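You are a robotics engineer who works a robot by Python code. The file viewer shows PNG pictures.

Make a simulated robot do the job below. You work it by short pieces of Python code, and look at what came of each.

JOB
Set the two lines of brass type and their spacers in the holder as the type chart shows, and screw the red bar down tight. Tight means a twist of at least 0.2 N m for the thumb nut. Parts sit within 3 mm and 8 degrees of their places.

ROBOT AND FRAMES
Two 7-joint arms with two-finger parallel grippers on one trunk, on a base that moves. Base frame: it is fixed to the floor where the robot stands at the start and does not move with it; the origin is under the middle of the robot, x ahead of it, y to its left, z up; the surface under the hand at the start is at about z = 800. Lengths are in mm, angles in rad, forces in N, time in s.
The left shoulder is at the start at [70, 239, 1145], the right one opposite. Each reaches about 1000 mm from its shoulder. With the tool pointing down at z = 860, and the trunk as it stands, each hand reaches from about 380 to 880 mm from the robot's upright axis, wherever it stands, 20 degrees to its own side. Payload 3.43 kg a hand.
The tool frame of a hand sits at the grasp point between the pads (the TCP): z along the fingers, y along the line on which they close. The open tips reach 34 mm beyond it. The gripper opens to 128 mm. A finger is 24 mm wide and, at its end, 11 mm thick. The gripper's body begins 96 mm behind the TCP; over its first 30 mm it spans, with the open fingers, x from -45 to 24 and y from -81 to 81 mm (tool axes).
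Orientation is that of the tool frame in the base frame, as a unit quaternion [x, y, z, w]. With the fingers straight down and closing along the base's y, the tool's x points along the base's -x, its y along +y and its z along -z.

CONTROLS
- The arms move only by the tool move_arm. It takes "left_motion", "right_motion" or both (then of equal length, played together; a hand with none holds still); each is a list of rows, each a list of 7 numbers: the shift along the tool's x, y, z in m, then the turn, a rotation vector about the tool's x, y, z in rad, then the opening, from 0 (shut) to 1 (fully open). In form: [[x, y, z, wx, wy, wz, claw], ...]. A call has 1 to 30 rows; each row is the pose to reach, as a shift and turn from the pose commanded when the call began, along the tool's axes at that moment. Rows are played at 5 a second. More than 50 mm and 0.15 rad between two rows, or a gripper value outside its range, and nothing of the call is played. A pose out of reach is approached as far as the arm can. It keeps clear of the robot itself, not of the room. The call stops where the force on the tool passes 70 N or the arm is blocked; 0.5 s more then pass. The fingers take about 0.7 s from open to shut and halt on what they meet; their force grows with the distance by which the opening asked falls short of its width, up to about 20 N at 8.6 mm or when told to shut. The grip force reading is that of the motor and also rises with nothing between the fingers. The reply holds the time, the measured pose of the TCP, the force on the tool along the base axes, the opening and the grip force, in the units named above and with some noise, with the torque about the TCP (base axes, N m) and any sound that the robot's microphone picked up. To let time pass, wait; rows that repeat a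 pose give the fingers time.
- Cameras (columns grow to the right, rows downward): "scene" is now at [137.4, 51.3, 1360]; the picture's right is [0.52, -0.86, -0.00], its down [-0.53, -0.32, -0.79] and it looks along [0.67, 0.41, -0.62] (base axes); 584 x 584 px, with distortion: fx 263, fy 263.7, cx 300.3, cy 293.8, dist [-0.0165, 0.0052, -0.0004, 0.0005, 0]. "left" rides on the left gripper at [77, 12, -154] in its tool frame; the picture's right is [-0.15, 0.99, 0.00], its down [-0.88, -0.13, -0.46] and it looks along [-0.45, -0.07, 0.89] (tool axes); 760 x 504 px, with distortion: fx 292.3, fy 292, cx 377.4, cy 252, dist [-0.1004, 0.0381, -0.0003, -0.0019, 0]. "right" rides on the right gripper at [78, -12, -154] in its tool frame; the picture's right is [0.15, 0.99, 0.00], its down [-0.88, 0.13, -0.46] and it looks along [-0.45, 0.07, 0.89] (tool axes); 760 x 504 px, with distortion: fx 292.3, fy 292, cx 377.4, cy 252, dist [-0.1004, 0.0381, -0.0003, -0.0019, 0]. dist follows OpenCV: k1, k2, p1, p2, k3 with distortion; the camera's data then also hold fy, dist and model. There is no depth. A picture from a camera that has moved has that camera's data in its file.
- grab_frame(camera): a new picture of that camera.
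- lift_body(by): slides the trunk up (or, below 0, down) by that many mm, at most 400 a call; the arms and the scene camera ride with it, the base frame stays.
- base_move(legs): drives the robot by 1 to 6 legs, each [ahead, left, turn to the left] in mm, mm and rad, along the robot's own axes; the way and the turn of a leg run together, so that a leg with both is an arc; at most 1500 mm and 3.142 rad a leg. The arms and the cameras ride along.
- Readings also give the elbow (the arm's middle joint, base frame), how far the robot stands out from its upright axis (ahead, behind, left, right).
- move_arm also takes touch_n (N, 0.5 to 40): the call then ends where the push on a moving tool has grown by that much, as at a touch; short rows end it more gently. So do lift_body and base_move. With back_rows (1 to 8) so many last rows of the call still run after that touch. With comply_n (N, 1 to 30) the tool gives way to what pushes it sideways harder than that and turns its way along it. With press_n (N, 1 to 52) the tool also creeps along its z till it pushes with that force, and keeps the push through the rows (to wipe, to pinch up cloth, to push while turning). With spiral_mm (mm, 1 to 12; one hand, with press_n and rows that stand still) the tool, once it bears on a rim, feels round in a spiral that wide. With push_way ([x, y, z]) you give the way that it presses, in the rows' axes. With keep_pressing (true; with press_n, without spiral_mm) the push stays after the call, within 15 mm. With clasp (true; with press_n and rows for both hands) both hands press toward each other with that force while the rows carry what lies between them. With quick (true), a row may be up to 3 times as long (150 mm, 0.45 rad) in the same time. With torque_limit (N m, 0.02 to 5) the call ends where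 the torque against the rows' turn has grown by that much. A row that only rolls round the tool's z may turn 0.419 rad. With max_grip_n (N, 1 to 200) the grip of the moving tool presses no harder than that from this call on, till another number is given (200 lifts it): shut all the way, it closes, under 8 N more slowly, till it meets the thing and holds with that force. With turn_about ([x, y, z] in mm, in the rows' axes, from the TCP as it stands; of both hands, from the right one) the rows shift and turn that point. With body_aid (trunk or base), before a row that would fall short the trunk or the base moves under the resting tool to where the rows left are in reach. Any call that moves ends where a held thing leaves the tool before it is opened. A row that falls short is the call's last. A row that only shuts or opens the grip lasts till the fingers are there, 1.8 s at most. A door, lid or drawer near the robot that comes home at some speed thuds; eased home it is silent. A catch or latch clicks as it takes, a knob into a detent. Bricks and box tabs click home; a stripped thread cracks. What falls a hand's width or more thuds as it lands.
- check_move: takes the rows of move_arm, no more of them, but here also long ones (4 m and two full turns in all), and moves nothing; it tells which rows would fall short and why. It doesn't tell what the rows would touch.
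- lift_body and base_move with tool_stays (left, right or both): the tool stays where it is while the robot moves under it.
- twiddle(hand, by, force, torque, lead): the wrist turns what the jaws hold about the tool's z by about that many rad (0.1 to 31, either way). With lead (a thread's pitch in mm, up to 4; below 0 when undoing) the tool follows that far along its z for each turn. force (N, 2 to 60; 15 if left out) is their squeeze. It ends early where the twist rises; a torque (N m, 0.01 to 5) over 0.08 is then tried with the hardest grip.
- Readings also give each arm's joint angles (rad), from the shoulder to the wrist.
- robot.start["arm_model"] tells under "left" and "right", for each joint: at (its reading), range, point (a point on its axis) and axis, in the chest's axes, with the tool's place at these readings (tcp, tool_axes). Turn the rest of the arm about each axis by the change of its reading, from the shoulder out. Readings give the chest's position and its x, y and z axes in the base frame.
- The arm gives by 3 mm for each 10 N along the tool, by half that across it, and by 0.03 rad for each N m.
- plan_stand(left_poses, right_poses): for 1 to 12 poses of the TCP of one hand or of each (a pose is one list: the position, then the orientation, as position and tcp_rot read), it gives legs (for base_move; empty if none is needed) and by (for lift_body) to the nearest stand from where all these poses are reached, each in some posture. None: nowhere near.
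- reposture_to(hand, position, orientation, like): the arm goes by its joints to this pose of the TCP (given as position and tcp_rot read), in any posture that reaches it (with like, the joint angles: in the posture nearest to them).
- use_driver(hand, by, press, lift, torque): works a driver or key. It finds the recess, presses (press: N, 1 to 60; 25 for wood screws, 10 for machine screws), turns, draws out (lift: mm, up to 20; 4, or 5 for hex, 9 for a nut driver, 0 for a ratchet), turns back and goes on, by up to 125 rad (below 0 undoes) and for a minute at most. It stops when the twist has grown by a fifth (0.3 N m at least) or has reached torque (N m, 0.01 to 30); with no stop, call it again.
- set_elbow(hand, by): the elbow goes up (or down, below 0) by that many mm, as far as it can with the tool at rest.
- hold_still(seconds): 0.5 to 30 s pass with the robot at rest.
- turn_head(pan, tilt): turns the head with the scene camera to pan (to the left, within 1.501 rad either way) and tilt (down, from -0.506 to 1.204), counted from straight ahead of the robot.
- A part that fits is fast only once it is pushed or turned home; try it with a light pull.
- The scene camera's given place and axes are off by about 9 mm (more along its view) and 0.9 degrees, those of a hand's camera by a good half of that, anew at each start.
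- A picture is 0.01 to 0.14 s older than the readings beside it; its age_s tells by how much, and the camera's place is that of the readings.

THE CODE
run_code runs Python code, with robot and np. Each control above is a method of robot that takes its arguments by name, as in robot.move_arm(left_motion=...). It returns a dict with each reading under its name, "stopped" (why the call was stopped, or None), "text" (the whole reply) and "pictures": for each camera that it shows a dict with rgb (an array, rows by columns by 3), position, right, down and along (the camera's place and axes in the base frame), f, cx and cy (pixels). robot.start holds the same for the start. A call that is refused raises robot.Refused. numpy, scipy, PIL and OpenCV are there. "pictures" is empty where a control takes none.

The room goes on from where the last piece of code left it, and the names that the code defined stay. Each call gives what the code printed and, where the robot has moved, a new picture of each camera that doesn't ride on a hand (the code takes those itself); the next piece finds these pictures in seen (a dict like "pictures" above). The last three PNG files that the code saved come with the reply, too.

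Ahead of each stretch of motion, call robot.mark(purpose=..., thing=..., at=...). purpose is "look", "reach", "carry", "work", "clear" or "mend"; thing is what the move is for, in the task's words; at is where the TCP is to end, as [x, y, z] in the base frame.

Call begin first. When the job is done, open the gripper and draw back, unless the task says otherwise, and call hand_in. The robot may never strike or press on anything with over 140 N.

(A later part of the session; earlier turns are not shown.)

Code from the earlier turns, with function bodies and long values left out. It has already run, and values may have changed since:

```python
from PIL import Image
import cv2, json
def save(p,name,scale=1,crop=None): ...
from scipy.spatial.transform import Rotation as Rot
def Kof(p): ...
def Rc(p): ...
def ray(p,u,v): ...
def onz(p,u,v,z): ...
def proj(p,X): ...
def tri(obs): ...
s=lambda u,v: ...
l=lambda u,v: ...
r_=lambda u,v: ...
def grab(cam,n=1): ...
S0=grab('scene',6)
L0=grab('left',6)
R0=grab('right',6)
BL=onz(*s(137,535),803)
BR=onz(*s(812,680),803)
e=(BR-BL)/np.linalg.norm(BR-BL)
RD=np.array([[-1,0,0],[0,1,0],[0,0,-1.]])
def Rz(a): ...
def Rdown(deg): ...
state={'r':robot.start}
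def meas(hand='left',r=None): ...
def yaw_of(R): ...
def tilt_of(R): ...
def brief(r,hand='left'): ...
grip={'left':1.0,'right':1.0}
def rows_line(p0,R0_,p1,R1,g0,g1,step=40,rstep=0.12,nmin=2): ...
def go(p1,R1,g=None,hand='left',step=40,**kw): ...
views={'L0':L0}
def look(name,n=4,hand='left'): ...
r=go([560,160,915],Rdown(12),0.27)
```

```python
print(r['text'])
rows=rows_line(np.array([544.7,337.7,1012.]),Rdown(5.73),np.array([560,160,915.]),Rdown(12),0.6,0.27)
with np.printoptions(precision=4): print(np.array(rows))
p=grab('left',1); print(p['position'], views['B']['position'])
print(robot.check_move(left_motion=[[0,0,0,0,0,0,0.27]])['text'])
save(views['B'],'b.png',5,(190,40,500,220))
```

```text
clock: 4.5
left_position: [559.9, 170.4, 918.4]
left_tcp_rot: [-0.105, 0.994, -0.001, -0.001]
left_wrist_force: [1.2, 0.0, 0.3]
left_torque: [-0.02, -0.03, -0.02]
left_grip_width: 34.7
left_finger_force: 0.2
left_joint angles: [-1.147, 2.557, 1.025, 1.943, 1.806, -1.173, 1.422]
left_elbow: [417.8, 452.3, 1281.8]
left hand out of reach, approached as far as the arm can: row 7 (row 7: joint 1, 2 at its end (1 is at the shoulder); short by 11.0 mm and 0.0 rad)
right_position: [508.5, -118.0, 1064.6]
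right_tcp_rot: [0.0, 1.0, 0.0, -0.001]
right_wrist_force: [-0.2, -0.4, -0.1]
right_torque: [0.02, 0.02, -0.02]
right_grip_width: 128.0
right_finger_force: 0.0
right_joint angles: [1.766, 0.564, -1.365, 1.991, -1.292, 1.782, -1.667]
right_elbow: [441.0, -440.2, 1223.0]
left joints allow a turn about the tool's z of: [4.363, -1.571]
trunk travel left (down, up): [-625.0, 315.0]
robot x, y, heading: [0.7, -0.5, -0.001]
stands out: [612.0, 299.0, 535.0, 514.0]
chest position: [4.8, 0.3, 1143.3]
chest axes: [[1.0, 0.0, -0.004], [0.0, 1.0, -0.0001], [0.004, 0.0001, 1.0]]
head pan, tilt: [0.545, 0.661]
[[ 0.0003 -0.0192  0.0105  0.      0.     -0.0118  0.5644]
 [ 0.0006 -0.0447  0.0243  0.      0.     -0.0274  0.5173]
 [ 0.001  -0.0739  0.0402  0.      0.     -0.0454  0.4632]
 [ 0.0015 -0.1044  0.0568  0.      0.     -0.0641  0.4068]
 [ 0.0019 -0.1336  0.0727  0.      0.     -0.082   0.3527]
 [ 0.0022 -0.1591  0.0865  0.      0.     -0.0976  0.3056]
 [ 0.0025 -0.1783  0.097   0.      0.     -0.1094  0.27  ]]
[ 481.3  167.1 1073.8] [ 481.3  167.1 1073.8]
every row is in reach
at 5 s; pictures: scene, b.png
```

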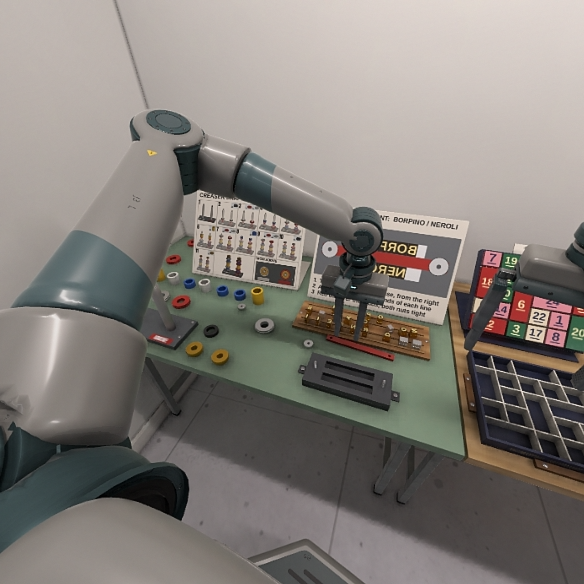

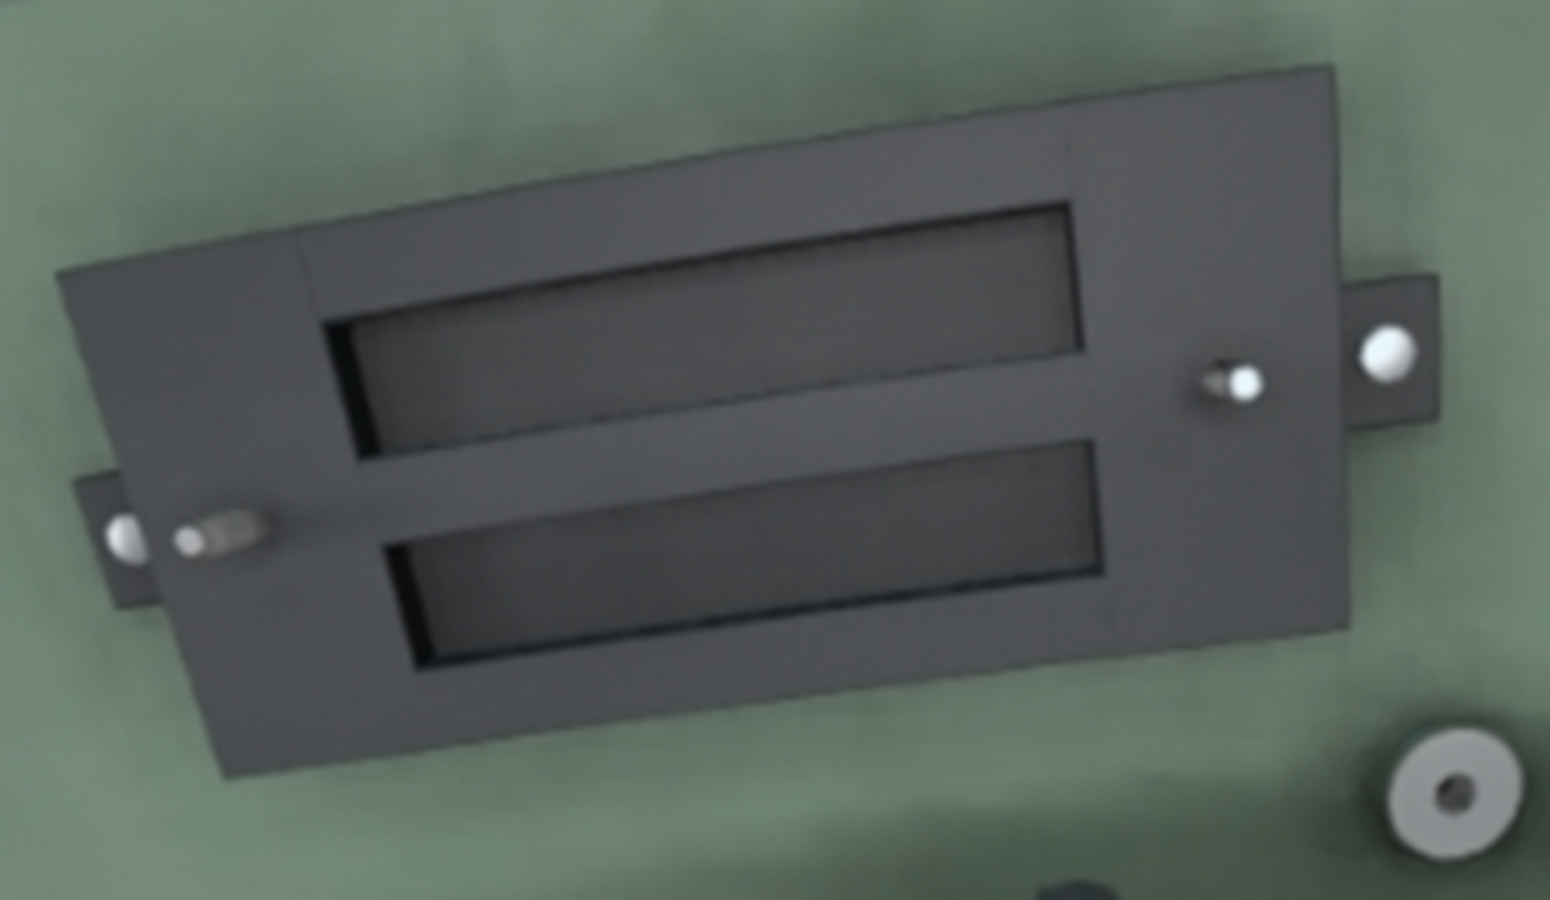

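```python
from scipy.optimize import least_squares
AM=robot.start['arm_model']
def fk(q,hand='left',pts=False):
    m=AM[hand]; R=np.eye(3); t=np.zeros(3); P=[]
    for i in range(7):
        a=np.array(m['axis'][i]);a=a/np.linalg.norm(a);p=np.array(m['point'][i])
        P.append(R@p+t)
        Ri=Rot.from_rotvec(a*(q[i]-m['at'][i])).as_matrix()
        t=R@(p-Ri@p)+t; R=R@Ri
    U,_,Vt=np.linalg.svd(np.array(m['tool_axes']).T)
    out=(R@np.array(m['tcp'])+t, R@(U@Vt))
    return out+(np.array(P),) if pts else out
rr=state['r']; Cp=np.array(rr['chest position']); CR=np.array(rr['chest axes']).T
p,R=fk(rr['left_joint angles']); print(Cp+CR@p,rr['left_position'])
def ik(pos,R,q0,hand='left',base=(0,0,0),dz=0,lim=None):
    lo,hi=np.array(AM[hand]['range']).T.copy()
    if lim: 
        for k,(a,b) in lim.items(): lo[k]=a;hi[k]=b
    B=Rz(np.radians(base[2])); pc=CR.T@(B.T@(np.array(pos)-[base[0],base[1],dz])-Cp); Rc_=CR.T@B.T@R
    L,H=np.array(AM[hand]['range']).T
    def f(q):
        p,Rr=fk(q,hand); mg=np.minimum(q-L,H-q)
        return np.r_[p-pc,200*Rot.from_matrix(Rc_.T@Rr).as_rotvec(),1.0*np.maximum(0,0.6-mg)**2]
    s_=least_squares(f,np.clip(q0,lo+1e-3,hi-1e-3),bounds=(lo,hi),max_nfev=60)
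    q=s_.x; return q,np.linalg.norm(s_.fun[:6]),np.minimum(q-L,H-q)[:6].min()
tg={'trayL':[660,320,860],'trayFL':[705,260,860],'trayR':[725,20,860],'trayFR':[750,110,860],'studR':[513,60,880],'studL':[480,217,880],'studRhi':[513,60,930],'nut2':[570,527,840]}
qc=np.array(rr['left_joint angles'])
with np.printoptions(precision=2):
  for base in [(0,0,-15),(0,0,-25),(0,-150,0),(30,-120,-10)]:
    print(base)
    for k,v in tg.items():
        q,e,mg=ik(v,Rdown(102),qc,base=base,lim={1:(1.6,2.56)}); print('  ',k,q,round(e,1),round(mg,2))
  print('natural')
  for q0 in ([1.7,0.5,-1.4,1.9,1.8,-1.2,1.4],[1.7,0.5,-1.4,1.9,-1.3,1.7,-1.6]):
    for k,v in tg.items():
        q,e,mg=ik(v,Rdown(102),np.array(q0),lim={1:(-0.4,1.5)}); print('  ',k,q,round(e,1),round(mg,2))
```

```text
[557.7 168.9 922.9] [559.9, 170.4, 918.4]
(0, 0, -15)
   trayL [-0.85  2.26  0.29  1.76  1.98 -0.87  2.47] 0.0 0.3
   trayFL [-1.    2.37  0.46  1.62  2.03 -0.92  2.5 ] 0.0 0.15
   trayR [-1.15  2.56  0.79  1.65  1.9  -0.86  2.89] 51.8 0.0
   trayFR [-1.15  2.56  0.68  1.49  2.03 -0.94  2.66] 17.7 0.0
   studR [-0.96  2.56  0.62  2.1   2.01 -0.79  3.  ] 39.6 0.01
   studL [-0.64  2.56  0.05  2.35  1.82 -0.48  3.  ] 11.3 0.01
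   studRhi [-0.84  2.56  0.63  2.13  2.08 -0.85  3.  ] 32.9 0.01
   nut2 [-0.28  1.94 -0.34  1.75  1.88 -0.91  2.1 ] 0.0 0.63
(0, 0, -25)
   trayL [-0.52  2.08 -0.07  1.86  1.9  -0.86  2.5 ] 0.0 0.49
   trayFL [-0.75  2.25  0.08  1.74  2.08 -0.79  2.48] 0.0 0.32
   trayR [-1.09  2.55  0.58  1.59  2.06 -0.92  2.84] 0.0 0.02
   trayFR [-1.04  2.42  0.48  1.57  2.08 -0.92  2.66] 0.0 0.12
   studR [-0.74  2.56  0.25  2.23  2.07 -0.57  3.  ] 34.0 0.01
   studL [-0.5   2.56 -0.31  2.45  1.78 -0.31  3.  ] 12.7 0.01
   studRhi [-0.62  2.56  0.27  2.26  2.13 -0.65  3.  ] 25.8 0.01
   nut2 [ 0.22  2.01 -0.99  1.79  1.95 -0.81  2.01] 0.0 0.56
(0, -150, 0)
   trayL [-1.08  2.42  0.45  1.38  2.19 -0.96  2.02] 0.0 0.07
   trayFL [-1.15  2.56  0.5   1.26  2.27 -0.98  2.04] 0.1 0.0
   trayR [-1.15  2.56  0.81  1.66  1.88 -0.78  2.66] 82.7 0.0
   trayFR [-1.15  2.56  0.72  1.49  2.   -0.83  2.43] 60.2 0.0
   studR [-1.01  2.56  0.71  2.09  1.78 -0.9   3.  ] 2.9 0.01
   studL [-0.79  2.26  0.39  2.15  1.74 -0.9   2.7 ] 0.0 0.3
   studRhi [-0.94  2.53  0.77  2.1   1.86 -1.    2.97] 0.0 0.04
   nut2 [-0.98  2.2   0.14  1.21  2.36 -0.93  1.52] 0.0 0.17
(30, -120, -10)
   trayL [-0.81  2.16  0.24  1.68  1.99 -0.92  2.23] 0.0 0.34
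   trayFL [-0.95  2.3   0.37  1.58  2.07 -0.91  2.27] 0.0 0.2
   trayR [-1.15  2.56  0.74  1.63  1.94 -0.95  2.75] 14.0 0.0
   trayFR [-1.13  2.52  0.62  1.49  2.07 -0.97  2.49] 0.0 0.02
   studR [-0.79  2.56  0.36  2.26  1.89 -0.65  3.  ] 18.7 0.01
   studL [-0.49  2.12  0.05  2.37  1.59 -0.89  2.9 ] 0.0 0.14
   studRhi [-0.67  2.56  0.38  2.29  1.96 -0.72  3.  ] 9.0 0.01
   nut2 [-0.33  1.88 -0.28  1.5   1.97 -1.    1.78] 0.0 0.69
natural
   trayL [ 1.73  0.77 -1.96  1.55  1.7  -1.3   2.52] 0.0 0.61
   trayFL [ 1.56  0.62 -1.68  1.37  1.58 -1.45  2.53] 0.0 0.55
   trayR [ 1.48  0.15 -1.52  1.08  1.47 -1.56  2.71] 0.0 0.45
   trayFR [ 1.51  0.28 -1.6   1.07  1.54 -1.51  2.57] 0.0 0.5
   studR [ 2.24  0.04 -2.57  1.98  2.19 -0.58  3.  ] 1.6 0.0
   studL [ 2.22  0.54 -2.57  2.18  1.82 -0.79  3.  ] 7.8 0.0
   studRhi [ 2.34  0.06 -2.54  1.99  2.31 -0.64  2.91] 0.0 0.03
   nut2 [ 1.71  1.19 -1.94  1.61  1.61 -1.32  2.19] 0.0 0.62
   trayL [ 1.54  0.8  -1.65  1.55 -1.59  1.47 -0.61] 0.0 0.54
   trayFL [ 1.53  0.63 -1.62  1.37 -1.59  1.48 -0.62] 0.0 0.52
   trayR [ 1.54  0.15 -1.65  1.08 -1.56  1.48 -0.43] 0.0 0.53
   trayFR [ 1.54  0.28 -1.66  1.07 -1.55  1.47 -0.57] 0.0 0.53
   studR [ 1.61  0.44 -1.7   1.99 -1.58  1.46  0.18] 0.0 0.52
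   studL [ 1.58  0.85 -1.67  2.21 -1.62  1.49  0.  ] 0.0 0.3
   studRhi [ 1.73  0.44 -1.71  1.99 -1.47  1.45  0.17] 0.0 0.52
   nut2 [ 1.47  1.21 -1.61  1.61 -1.61  1.43 -0.96] 0.0 0.58
at 5 s; pictures: none, as the robot has not moved
```

```python
qn=np.array([1.6,0.6,-1.65,1.9,-1.6,1.47,-0.6])
def sim(qs,qe):
    for t in np.linspace(0,1,11):
        p,R,P=fk(qs+(qe-qs)*t,pts=True); p=Cp+CR@p; 
        print('   ',p,np.round(R[:,2],2).tolist(),'elbow',Cp+CR@P[3],'wrist',Cp+CR@P[5])
for ps,ys,pe,ye in [([560,170,918],12,[560,250,1050],12),([520,300,1050],12,[560,300,1050],12)]:
    qs,e,mg=ik(ps,Rdown(ys),qc,lim={1:(1.6,2.565)}); qe,e2,mg2=ik(pe,Rdown(ye),qn,lim={1:(-0.4,1.5)})
    print(np.round(qs,2).tolist(),e,np.round(qe,2).tolist(),e2); sim(qs,qe)
p0,R0_=meas()
for tgt,yw in (([720,170,920],12),([513,60,880],102),([725,20,860],102)):
    rv=Rot.from_matrix(R0_.T@Rdown(yw)).as_rotvec(); d=R0_.T@(np.array(tgt)-p0)/1000
    print(robot.check_move(left_motion=[[*d,*rv,0.27]])['text'])
```

```text
[-1.14, 2.56, 1.0, 1.93, 1.81, -1.16, 1.41] 0.0032313226073575675 [2.05, 0.8, -1.85, 1.88, -1.23, 1.54, -1.9] 0.0038976701305338014
    [560. 170. 918.] [0.0, 0.0, -1.0] elbow [ 418.7  449.  1282.8] wrist [ 560.   170.1 1154. ]
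    [ 667.7  302.5 1015.8] [0.48, 0.01, -0.88] elbow [ 327.8  515.9 1348. ] wrist [ 556.2  299.6 1223.7]
    [ 699.9  426.4 1125. ] [0.79, 0.01, -0.62] elbow [ 226.   573.7 1363.4] wrist [ 514.6  423.3 1271.1]
    [ 679.9  510.4 1195.8] [0.94, -0.05, -0.34] elbow [ 138.8  619.5 1330.7] wrist [ 458.4  523.2 1276.4]
    [ 647.2  534.4 1214.8] [0.97, -0.21, -0.11] elbow [  87.3  650.7 1264.4] wrist [ 418.3  585.  1242.1]
    [ 623.8  492.3 1198.4] [0.89, -0.46, 0.04] elbow [  82.7  665.9 1187.6] wrist [ 414.6  601.3 1190.5]
    [ 604.6  397.3 1168.4] [0.67, -0.74, 0.08] elbow [ 123.1  664.7 1125.8] wrist [ 447.5  572.6 1151.3]
    [ 575.1  284.7 1130.6] [0.33, -0.94, -0.06] elbow [ 194.   647.9 1100. ] wrist [ 498.3  507.4 1144.9]
    [ 540.8  203.2 1081.5] [-0.01, -0.92, -0.39] elbow [ 272.8  617.1 1120.8] wrist [ 542.7  420.3 1174.1]
    [ 530.4  190.9 1037.8] [-0.14, -0.58, -0.8] elbow [ 335.1  574.6 1186.5] wrist [ 563.9  328.8 1226.3]
    [ 560.  250. 1050.] [0.0, 0.0, -1.0] elbow [ 360.6  523.1 1284. ] wrist [ 560.   249.9 1286. ]
[-0.79, 2.27, 0.92, 2.0, 2.0, -1.38, 1.14] 0.0003618010704538373 [2.06, 0.89, -1.86, 1.87, -1.25, 1.58, -2.0] 0.0013891052708523467
    [ 520.  300. 1050.] [0.0, 0.0, -1.0] elbow [ 296.5  548.5 1337.8] wrist [ 520.  300. 1286.]
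    [ 600.9  401.8 1105. ] [0.47, 0.02, -0.88] elbow [ 213.5  589.9 1345.9] wrist [ 489.7  397.6 1313.2]
    [ 638.1  493.3 1172.5] [0.8, 0.04, -0.6] elbow [ 142.2  623.8 1320.4] wrist [ 450.1  483.9 1314.7]
    [ 644.3  544.7 1223.1] [0.96, -0.01, -0.28] elbow [  95.6  648.5 1270.2] wrist [ 417.8  547.5 1289.4]
    [ 639.4  539.7 1247. ] [0.98, -0.17, 0.0] elbow [  81.2  663.2 1209.3] wrist [ 407.   580.6 1247.2]
    [ 631.1  477.6 1247.2] [0.88, -0.44, 0.18] elbow [ 100.1  667.2 1153.2] wrist [ 422.8  580.4 1205.3]
    [ 612.3  375.9 1226. ] [0.65, -0.73, 0.2] elbow [ 145.9  660.8 1116.7] wrist [ 458.8  549.  1179.6]
    [ 578.7  270.8 1179.9] [0.33, -0.95, 0.01] elbow [ 206.9  644.8 1109.7] wrist [ 501.6  493.9 1178.6]
    [ 544.1  207.6 1111.4] [0.03, -0.92, -0.38] elbow [ 268.1  620.2 1136.3] wrist [ 537.1  425.8 1201.2]
    [ 535.3  218.5 1049.9] [-0.09, -0.59, -0.8] elbow [ 314.8  588.7 1193.8] wrist [ 556.9  357.1 1239.7]
    [ 560.  300. 1050.] [0.0, 0.0, -1.0] elbow [ 334.7  551.8 1273.6] wrist [ 560.   299.9 1286. ]
left hand would fall short: row 1 (row 1: joint 1, 2 at its end (1 is at the shoulder); short by 155.0 mm and 0.0 rad; another posture of the arm reaches the last pose; with body_aid the robot looks for a place from which the rows are in reach)
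left hand would fall short: row 1 (row 1: joint 1, 2 at its end (1 is at the shoulder); short by 123.0 mm and 1.518 rad; another posture of the arm reaches the last pose; with body_aid the robot looks for a place from which the rows are in reach)
left hand would fall short: row 1 (row 1: joint 1, 2 at its end (1 is at the shoulder); short by 230.0 mm and 1.553 rad; another posture of the arm reaches the last pose; with body_aid the robot looks for a place from which the rows are in reach)
at 5 s; pictures: scene
```

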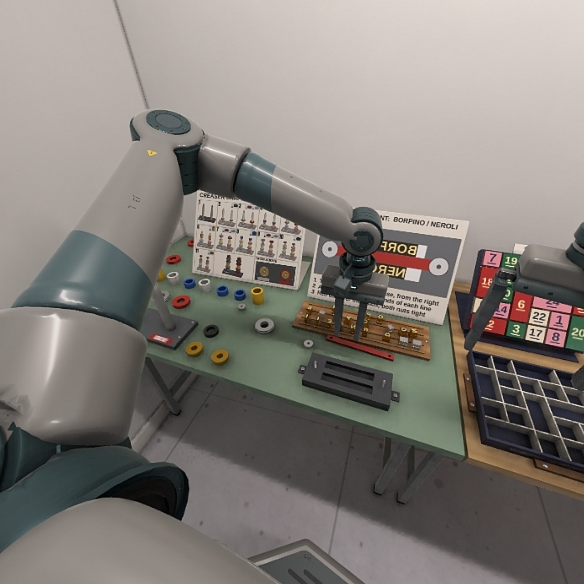

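```python
robot.mark(purpose='reach',thing='brass type (arm posture that reaches the tray)',at=[590,230,1020])
r=go([545,260,1020],Rdown(12)); look('A2')
qe,e2,mg2=ik([590,230,1020],Rdown(12),qn,lim={1:(-0.4,1.5)}); print(qe,e2)
try:
    r=robot.reposture_to(hand='left',position=[590,230,1020],orientation=Rot.from_matrix(Rdown(12)).as_quat().tolist(),like=qe.tolist()); state['r']=r; print(r['text'])
except robot.Refused as ex: print('refused',ex)
```

```text
t 6.1 pos [ 545.   259.6 1022.9] yaw 11.93 tilt [0.22, 0.14] F [-0.5, 0.0, 1.1] T [0.02, 0.01, 0.04] w 34.7 gf 0.0 stop None
[ 1.9  0.7 -1.8  1.8 -1.3  1.5 -1.9] 0.0006333970735185972
clock: 15.6
left_position: [590.1, 230.3, 1020.4]
left_tcp_rot: [-0.103, 0.995, -0.001, 0.0]
left_wrist_force: [-0.3, -0.5, -0.4]
left_torque: [0.02, -0.04, -0.02]
left_grip_width: 34.7
left_finger_force: 0.0
left_joint angles: [1.913, 0.744, -1.744, 1.812, -1.316, 1.569, -1.888]
left_elbow: [392.1, 506.9, 1251.7]
right_position: [507.9, -117.4, 1064.4]
right_tcp_rot: [0.0, 1.0, -0.001, -0.001]
right_wrist_force: [0.3, 0.6, 0.4]
right_torque: [0.01, 0.01, 0.01]
right_grip_width: 128.0
right_finger_force: 0.1
right_joint angles: [1.766, 0.564, -1.367, 1.99, -1.29, 1.78, -1.669]
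right_elbow: [443.0, -441.0, 1224.0]
trunk travel left (down, up): [-625.0, 315.0]
robot x, y, heading: [0.7, -0.5, -0.001]
stands out: [644.0, 299.0, 583.0, 514.0]
chest position: [4.8, 0.5, 1143.1]
chest axes: [[1.0, 0.0, -0.0042], [0.0, 1.0, -0.0005], [0.0042, 0.0005, 1.0]]
head pan, tilt: [0.545, 0.661]
at 16 s; pictures: scene
```

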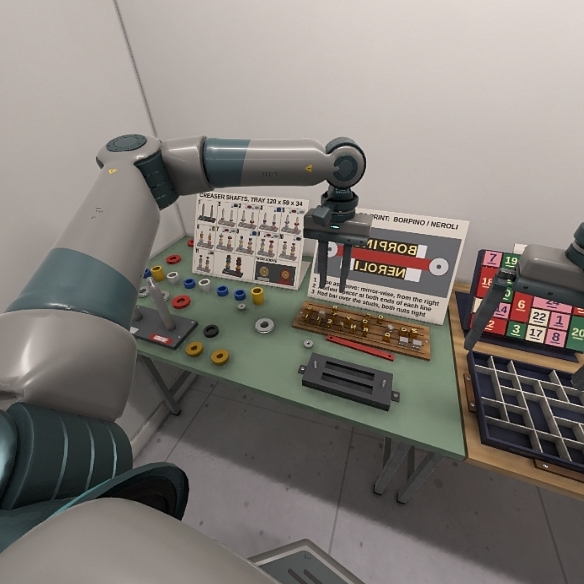

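```python
look('C0')
robot.mark(purpose='look',thing='brass type in the tray',at=[735,170,900])
r=go([735,170,900],Rdown(12)); p=look('C',6); print(r['left_joint angles'])
save(p,'c.png',2)
save(p,'c1.png',5,(90,60,400,280)); save(p,'c2.png',5,(350,20,660,240))
```

```text
t 17.4 pos [735.5 168.5 899.5] yaw 11.71 tilt [-0.24, 0.09] F [-0.8, -0.9, 0.7] T [0.01, -0.01, -0.02] w 34.7 gf 0.0 stop None
[1.67, 0.417, -1.778, 1.23, -1.429, 1.443, -2.142]
at 17 s; pictures: scene, c.png, c1.png, c2.png
```

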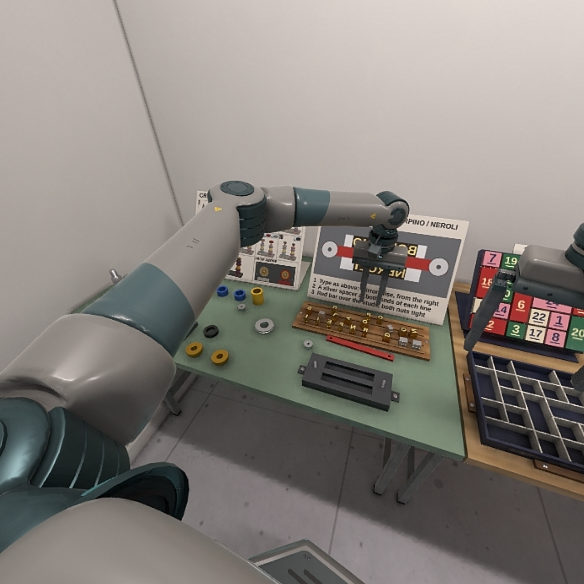

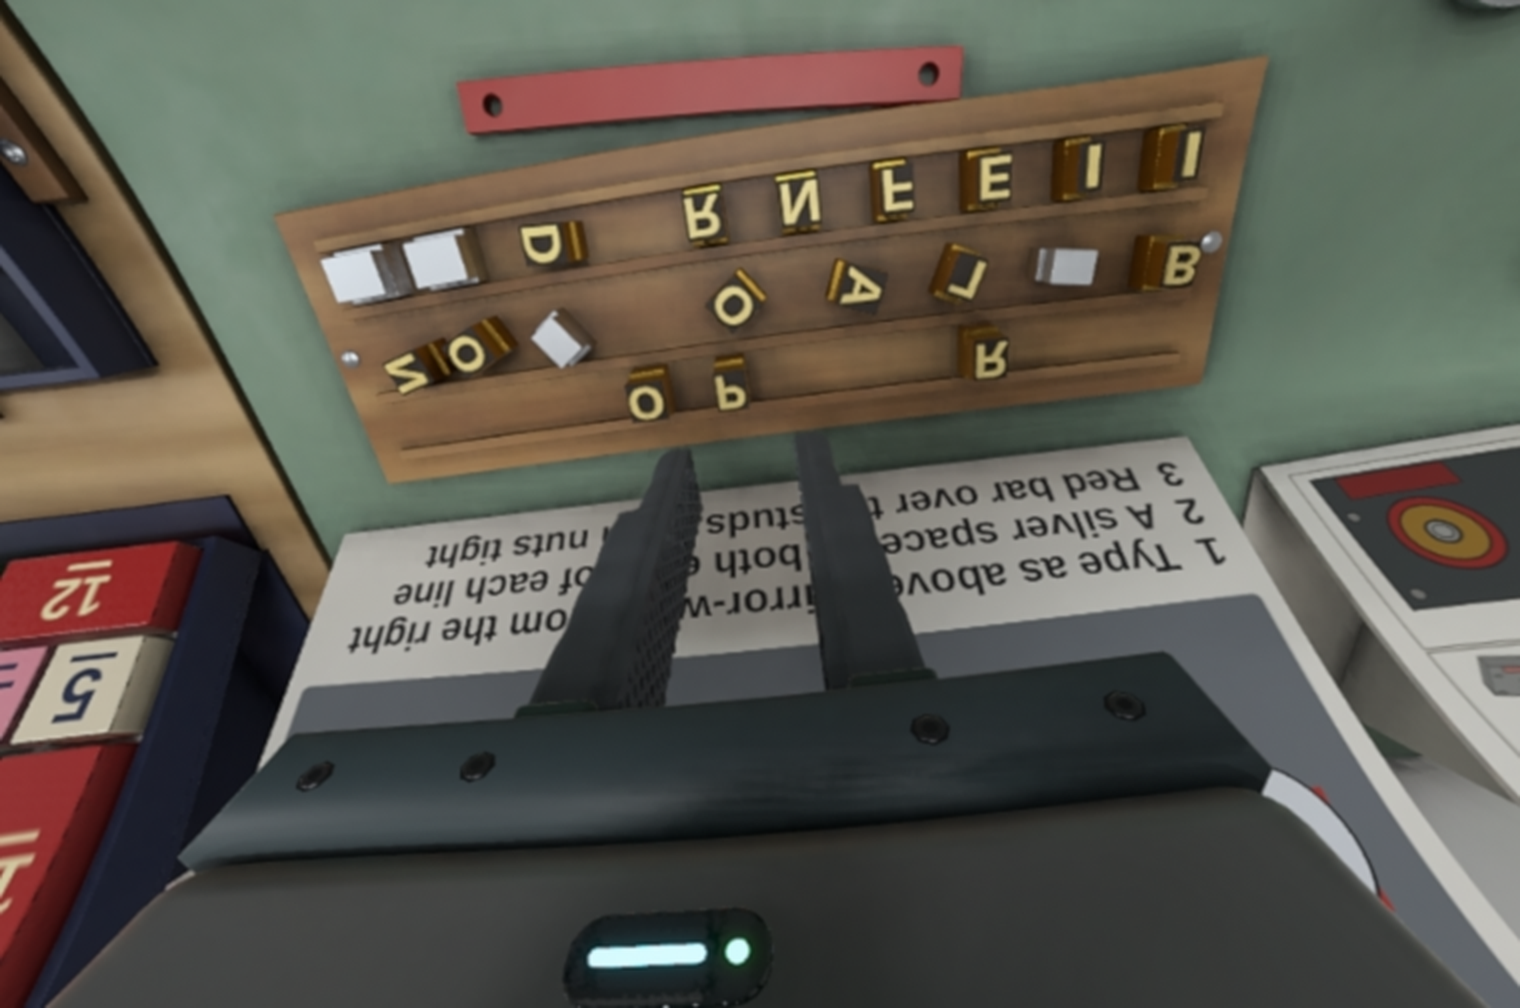

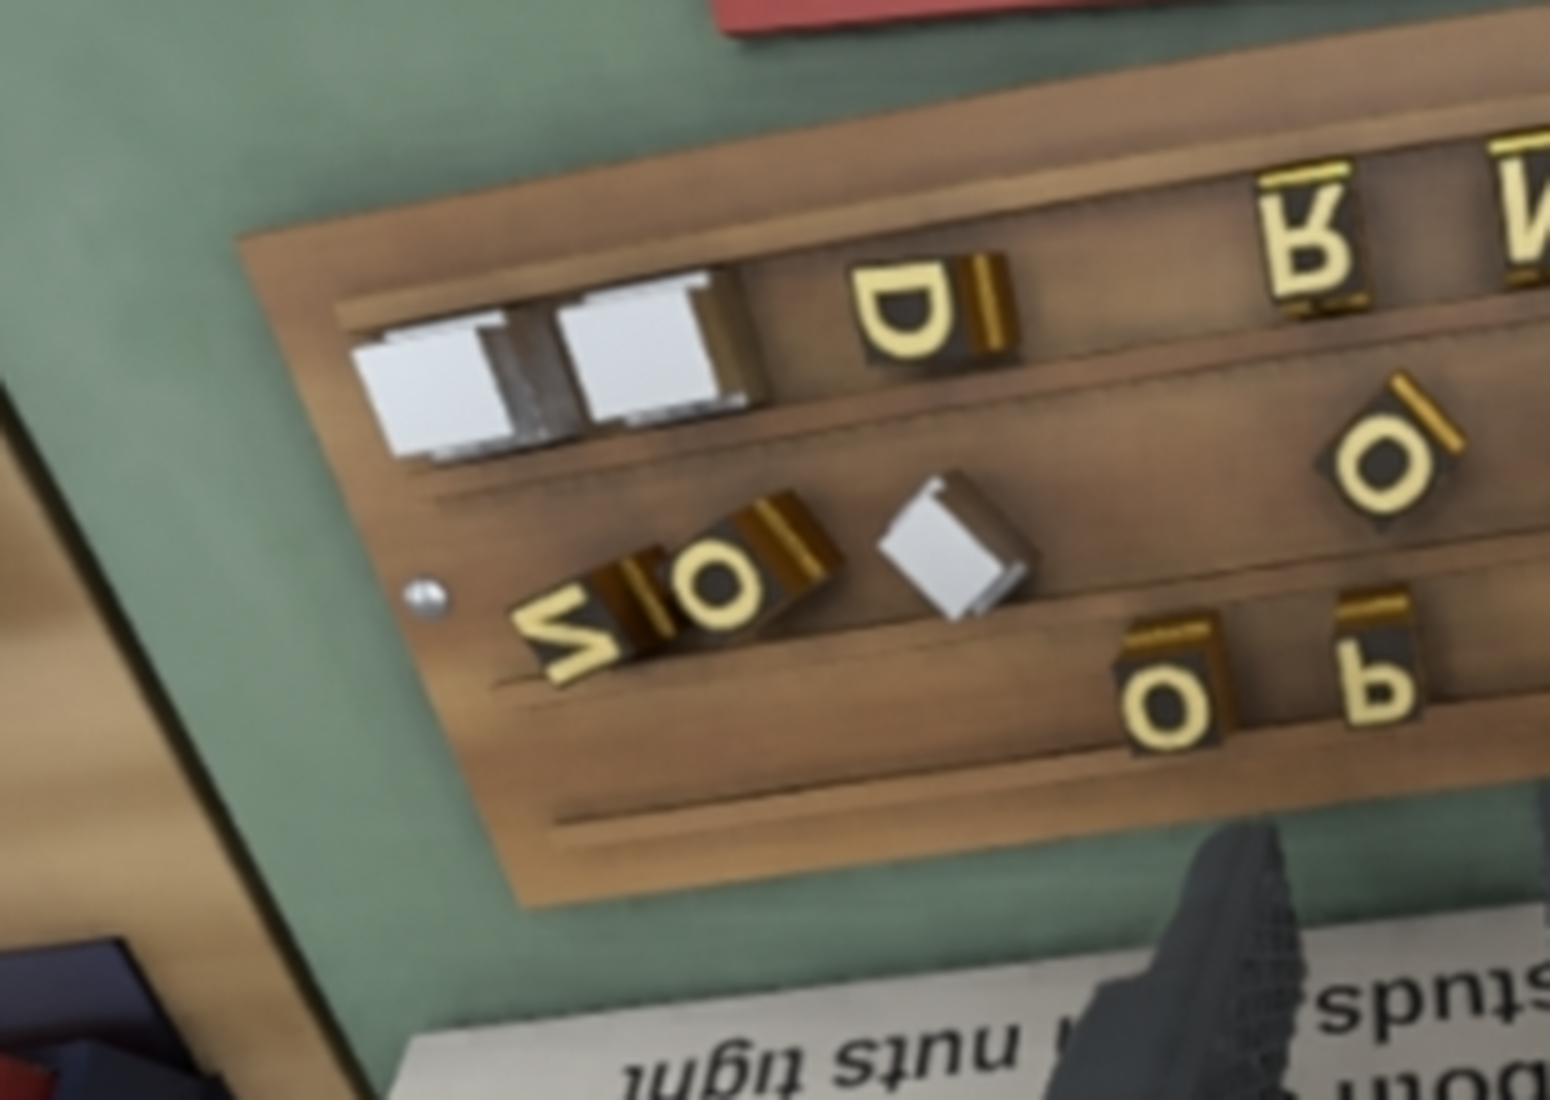

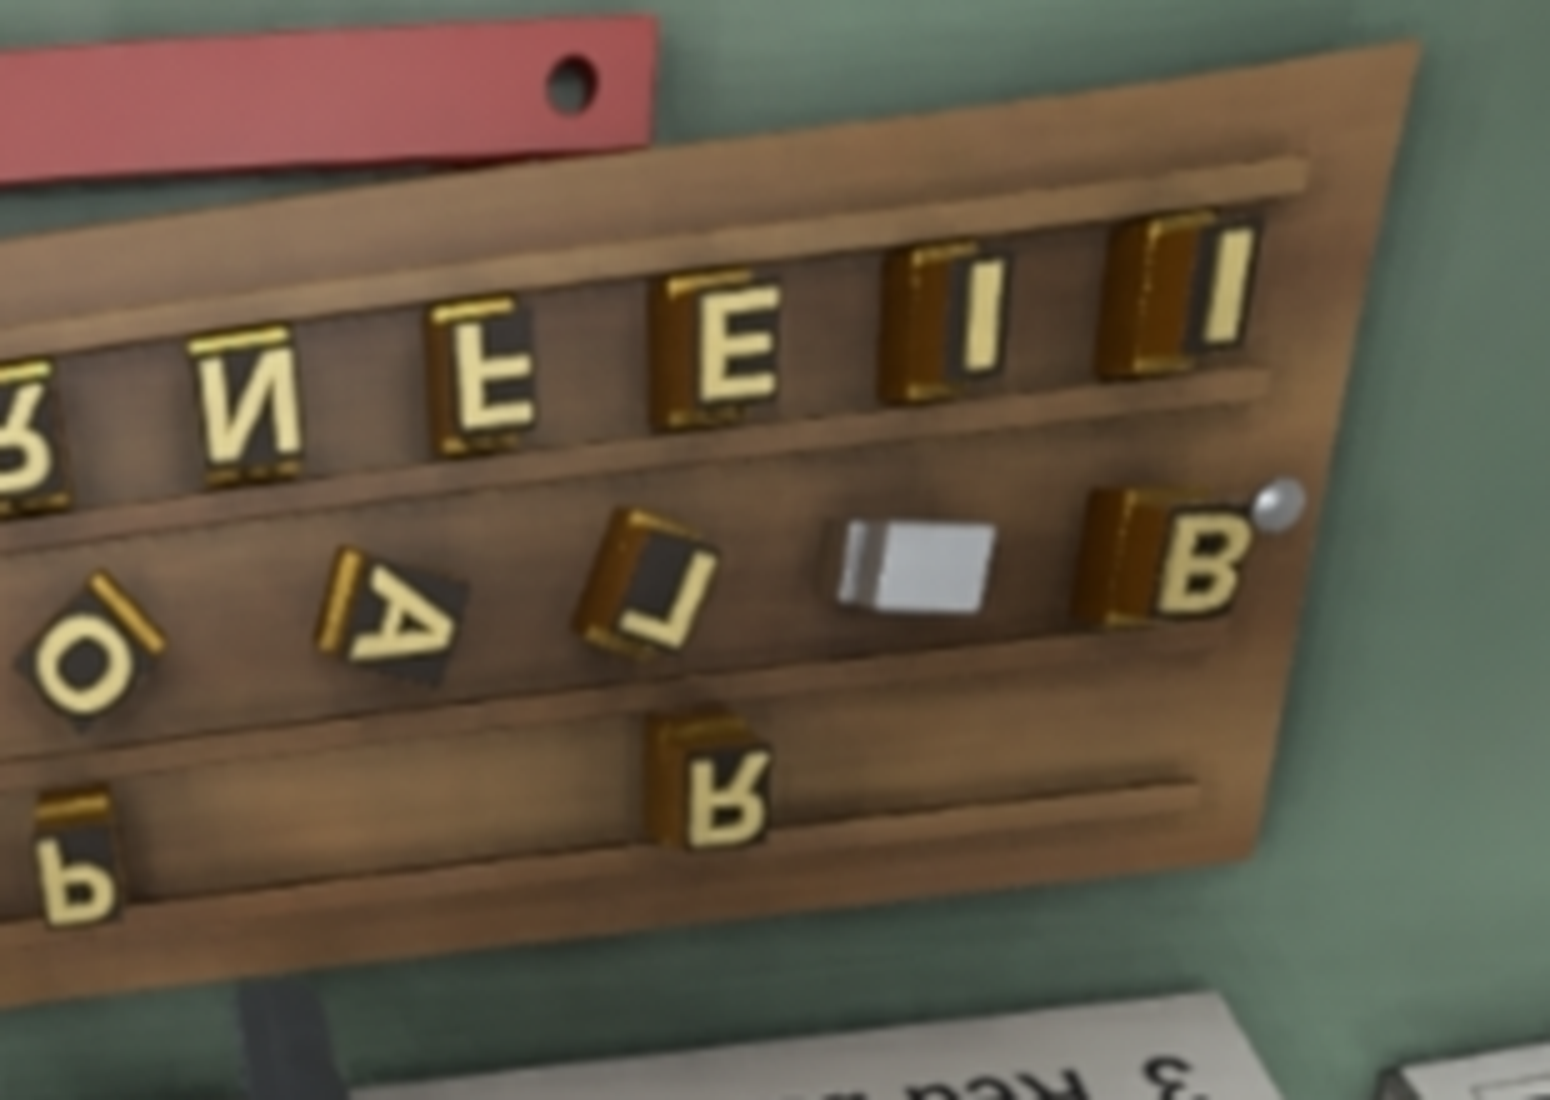

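```python
with np.printoptions(precision=3):
  for k,v in views.items():
    p,R=meas('left',v['r']); print(k,R.T@(v['position']-p),(R.T@Rc(v)).T.ravel())
save(views['A2'],'a2.png',2); save(views['C0'],'c0.png',2)
```

```text
L0 [  77.773   13.556 -155.6  ] [-0.148  0.989  0.001 -0.881 -0.131 -0.454 -0.449 -0.068  0.891]
A [  77.683   12.913 -154.418] [-0.148  0.989  0.001 -0.881 -0.132 -0.454 -0.449 -0.068  0.891]
B [  77.896   12.919 -155.252] [-0.149  0.989  0.001 -0.88  -0.132 -0.457 -0.452 -0.069  0.889]
A2 [  79.266   13.861 -154.211] [-0.147  0.989 -0.002 -0.881 -0.131 -0.456 -0.451 -0.065  0.89 ]
C0 [  76.858   12.399 -154.709] [-0.146  0.989  0.    -0.88  -0.129 -0.456 -0.451 -0.066  0.89 ]
C [  77.311   14.022 -154.676] [-0.145  0.989  0.001 -0.88  -0.129 -0.457 -0.452 -0.068  0.89 ]
at 17 s; pictures: a2.png, c0.png
```

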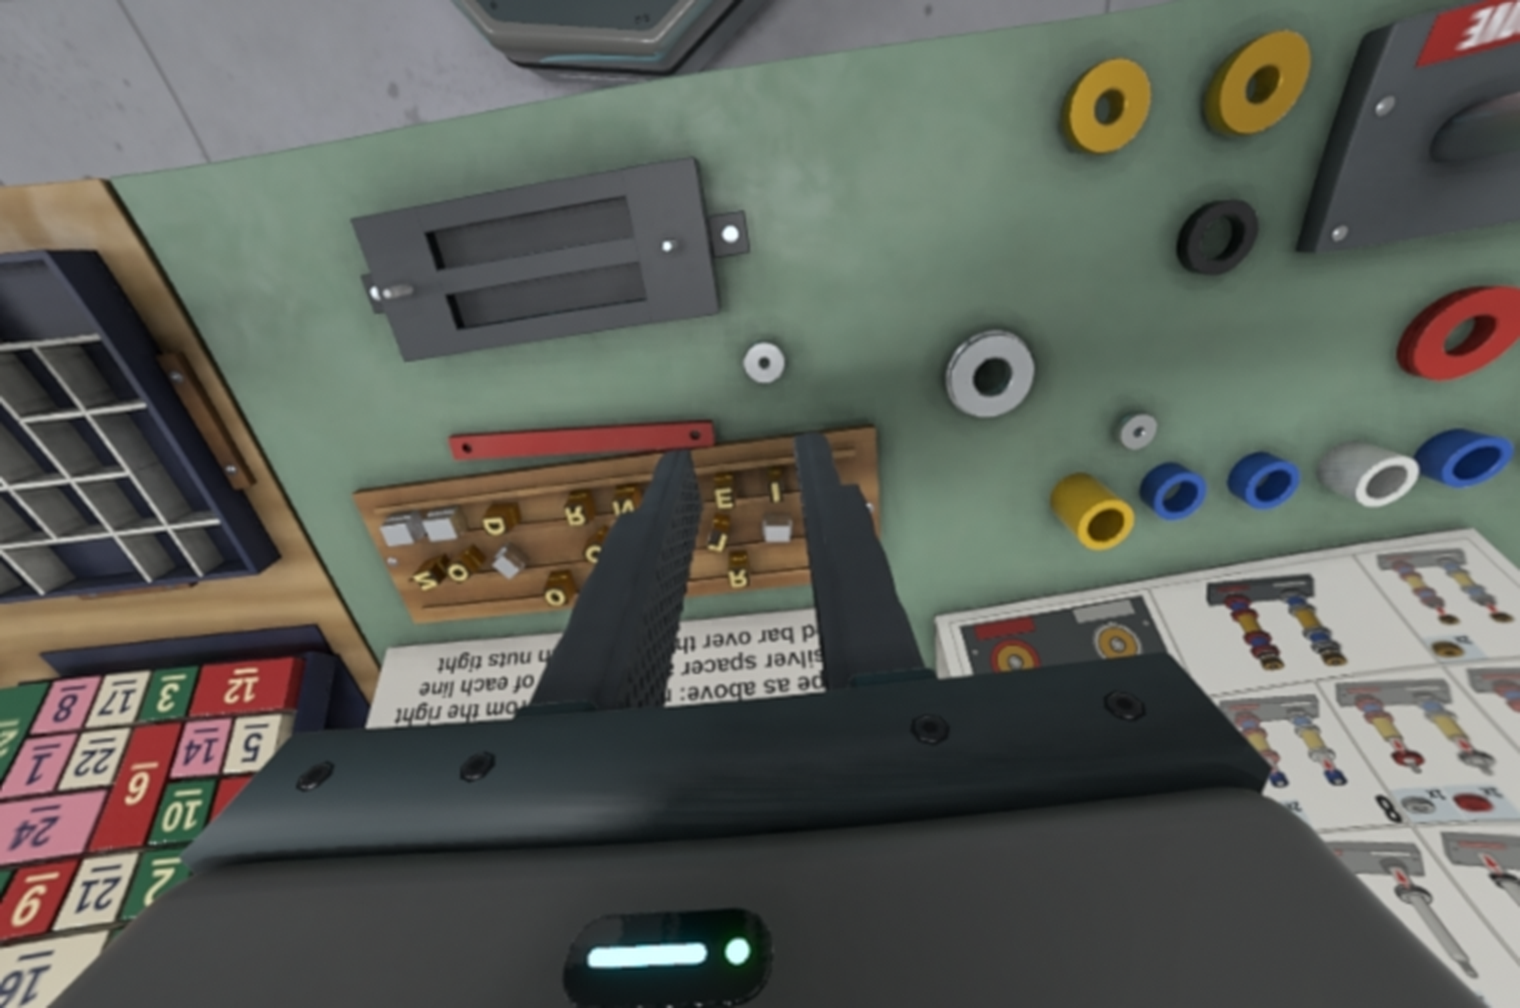

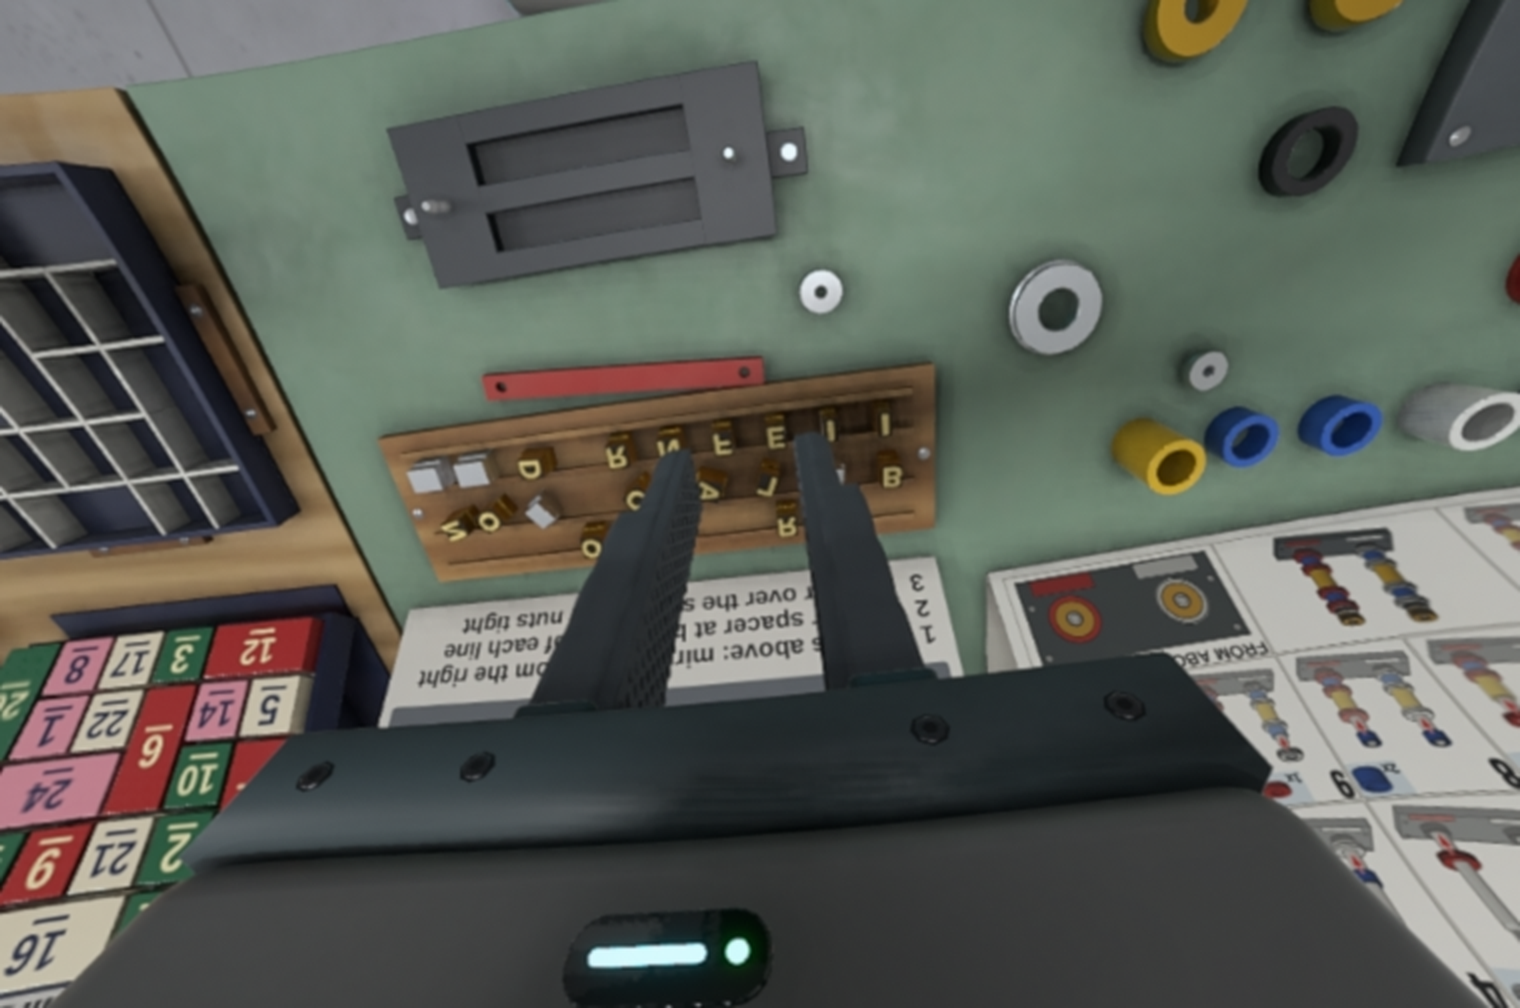

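```python
M_t=np.array([77.4,12.5,-154.5]); _M=np.array([[-0.1473,0.9891,0.0],[-0.8803,-0.1311,-0.456],[-0.451,-0.0672,0.89]]).T
U,_,Vt=np.linalg.svd(_M); M_R=U@Vt
def toolpose(p):
    R=Rc(p)@M_R.T; return np.array(p['position'])-R@M_t,R
HE=np.zeros(6)   # correction of the camera in tool axes: shift (mm), rotation
K=Kof(views['C']); DIST=np.array(views['C']['dist'],float)
def campose(p,he=None,dv=None):
    he=HE if he is None else he
    t,R=toolpose(p)
    dv=p.get('dv',np.zeros(6)) if dv is None else dv
    R=Rot.from_rotvec(dv[3:]).as_matrix()@R; t=t+dv[:3]
    return t+R@(M_t+he[:3]), R@Rot.from_rotvec(he[3:]).as_matrix()@M_R
def pcam(Y):
    x=Y[...,0]/Y[...,2];y=Y[...,1]/Y[...,2];r2=x*x+y*y;k1,k2,p1,p2,k3=DIST
    f=1+k1*r2+k2*r2*r2
    return np.stack([K[0,0]*(x*f+2*p1*x*y+p2*(r2+2*x*x))+K[0,2],K[1,1]*(y*f+p1*(r2+2*y*y)+2*p2*x*y)+K[1,2]],-1)
def P(p,X,he=None,dv=None):
    o,R=campose(p,he,dv); return pcam((np.array(X,float)-o)@R)
def RAY(p,u,v):
    o,R=campose(p); xy=cv2.undistortPointsIter(np.array([[[u,v]]],float),K,DIST,None,None,(3,100,1e-9))[0,0]
    d=R@np.array([xy[0],xy[1],1]); return o,d/np.linalg.norm(d)
def ONZ(p,u,v,z):
    o,d=RAY(p,u,v); return o+d*(z-o[2])/d[2]
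man={'A':dict(hNR=(216,275),hNL=(527,175),hFR=(296,407),hFL=(578,325),sL=(583,245),n1=(640,370),n2=(1051,397),bR=(375,484),bL=(587,450),tNR=(280,538),tNL=(767,422),tFL=(804,573),tFR=(361,657),tsL=(775,506),tsR=(327,600),cBL=(812,601),cBR=(340,685),B=(739,536),D=(407,558),R1=(480,541),R2=(651,590),O3=(383,606)),
'B':dict(hNR=(403,188),hNL=(913,106),hFR=(470,391),hFL=(920,331),sL=(935,221),n1=(962,397),n2=(1429,486),bR=(544,502),tNR=(391,556),tNL=(1088,480),tFL=(1063,659),tsL=(1061,579),tsR=(437,640),B=(1031,617),O3=(529,663),O2=(715,642)),
'A2':dict(hNR=(352,218),hNL=(695,158),hFR=(405,361),hFL=(716,314),sL=(730,234),n1=(764,362),n2=(1139,432),bR=(467,447),bL=(695,435),tNR=(355,491),tNL=(875,427),tFR=(415,622),tsR=(392,561),cBR=(386,648),D=(494,525),R1=(575,515),R2=(738,578),O3=(458,572),O1=(554,596)),
'C0':dict(hNR=(388,129),hNL=(756,61),hFR=(440,288),hFL=(775,235),sL=(789,152),n1=(821,291),n2=(1208,371),bR=(501,386),bL=(744,372),tNR=(379,437),tNL=(935,364),tFL=(935,527),tFR=(441,581),tsL=(923,453),tsR=(417,513),cBL=(934,558),cBR=(409,610),B=(892,477),D=(529,468),R1=(617,458),R2=(787,526),O3=(489,521),O1=(592,547)),
'C':dict(bR=(492,104),bL=(928,73),tNR=(275,214),tNL=(1268,57),tFL=(1201,381),tFR=(390,483),tsL=(1211,241),tsR=(350,358),cBL=(1186,437),cBR=(345,534),B=(1182,265),D=(541,244),R1=(702,217),R2=(991,360),O3=(466,354),O1=(647,403),O2=(734,305))}
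OBS={}
for vn,d in man.items():
    for k,(u,v) in d.items(): OBS[(vn,k)]=(np.array([(u+.5)/2-.5,(v+.5)/2-.5]),0.5)
PT={}
def BA(sp=0.2,sr=0.0005,het=4.0,extra=None,verbose=True):
    global HE
    cnt={}
    for (vn,k) in OBS: cnt[k]=cnt.get(k,0)+1
    ks=[k for k in cnt if cnt[k]>=2]; vs=sorted({vn for vn,k in OBS})
    for k in ks:
        if k not in PT:
            vn=[a for a,b in OBS if b==k][0]; PT[k]=ONZ(views[vn],*OBS[(vn,k)][0],815)
    idx={vn:[(ks.index(k),*OBS[(a,k)][0],OBS[(a,k)][1]) for a,k in OBS if a==vn and k in ks] for vn in vs}
    idx={vn:np.array(a) for vn,a in idx.items()}
    x0=np.r_[HE,np.concatenate([views[v].get('dv',np.zeros(6)) for v in vs]),np.concatenate([PT[k] for k in ks])]
    nv=len(vs)
    def f(x,parts=False):
        X=x[6+6*nv:].reshape(-1,3); out=[]
        for i,vn in enumerate(vs):
            a=idx[vn]; out.append(((P(views[vn],X[a[:,0].astype(int)],x[:6],x[6+6*i:12+6*i])-a[:,1:3])/a[:,3:4]).ravel())
        if parts: return out
        dv=x[6:6+6*nv].reshape(-1,6)
        out+= [(dv[:,:3]/sp).ravel(),(dv[:,3:]/sr).ravel(),x[:3]/het,x[3:6]/0.02]
        if extra: out.append(extra(x[:6]))
        return np.concatenate(out)
    s_=least_squares(f,x0,x_scale='jac',loss='soft_l1',f_scale=2)
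    x=s_.x; HE=x[:6].copy()
    for i,v in enumerate(vs): views[v]['dv']=x[6+6*i:12+6*i].copy()
    for i,k in enumerate(ks): PT[k]=x[6+6*nv+3*i:9+6*nv+3*i].copy()
    if verbose:
        print('HE',np.round(HE[:3],2).tolist(),np.round(np.degrees(HE[3:]),3).tolist())
        for v,o in zip(vs,f(x,True)): print(v,len(o)//2,'rms/sig %.2f'%np.sqrt(np.mean(o**2)),np.round(views[v]['dv'][:3],2).tolist(),np.round(np.degrees(views[v]['dv'][3:]),3).tolist())
BA()
for k,v in PT.items(): print(k,v)
```

```text
HE [7.22, 4.0, -0.19] [0.595, 0.473, -0.862]
A 22 rms/sig 0.54 [0.06, 0.14, 0.12] [0.007, -0.008, 0.011]
A2 19 rms/sig 0.61 [0.18, -0.33, 0.12] [-0.041, -0.014, -0.0]
B 16 rms/sig 0.47 [0.21, -0.15, -0.05] [-0.008, -0.007, 0.001]
C 17 rms/sig 0.55 [-0.07, -0.04, -0.03] [0.005, -0.004, 0.003]
C0 23 rms/sig 0.55 [-0.63, 0.44, -0.17] [0.033, 0.038, -0.016]
hNR [471.6  25.9 823. ]
hNL [430.6 221.2 822.7]
hFR [553.4  42.5 822.2]
hFL [511.8 237.5 825.7]
sL [468.6 241.5 805.2]
n1 [541.9 267.5 810.6]
n2 [565.9 527.2 810.1]
bR [616.2  66.1 805.6]
bL [595.5 224.8 806.1]
tNR [658.3 -26.4 805.8]
tNL [580.2 345.6 806. ]
tFL [696.1 369.4 807.6]
tFR [776.1  -2.3 806.2]
tsL [639.9 349.3 808.2]
tsR [715.5  -8.3 807.3]
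cBL [723.6 375.7 804. ]
cBR [808.  -34.3 805.6]
B [649.9 324.9 831.1]
D [663.   89.7 830. ]
R1 [650.5 147.6 830.4]
R2 [691.8 261.1 830.6]
O3 [704.8  57.3 830.6]
O2 [679.9 160.5 830.3]
O1 [720.2 127.9 829.7]
at 17 s; pictures: none, as the robot has not moved
```

```python
def ortho(p,c,z,w,h,res=0.25,ang=12.0,gray=False):
    # top view as the robot sees it: right = -y turned by ang, up = +x turned by ang
    a=np.radians(ang); up=np.array([np.cos(a),np.sin(a),0]); rt=np.array([np.sin(a),-np.cos(a),0])
    nx=int(round(w/res));ny=int(round(h/res))
    U,V=np.meshgrid((np.arange(nx)-(nx-1)/2)*res,-(np.arange(ny)-(ny-1)/2)*res)
    X=np.array([c[0],c[1],z])+U[...,None]*rt+V[...,None]*up
    uv=P(p,X).astype(np.float32)
    im=cv2.remap(p['rgb'].astype(np.float32),uv[...,0],uv[...,1],cv2.INTER_CUBIC)
    return im
def sv(im,name): Image.fromarray(np.clip(im,0,255).astype(np.uint8)).save(name)
sv(ortho(views['C'],(678,170),830.4,380,130,0.2),'oc.png')
ims=[]
for vn,box in (('L0',(245,215,315,285)),('L0',(450,195,520,265)),('C',(300,205,370,275)),('C',(380,205,450,275))):
    ims.append(np.array(Image.fromarray(views[vn]['rgb']).crop(box).resize((700,700),Image.BICUBIC)))
im=np.vstack([np.hstack(ims[:2]),np.hstack(ims[2:])]); sv(255*(im/255.)**0.6,'f.png')
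```

```text
at 17 s; pictures: oc.png, f.png
```

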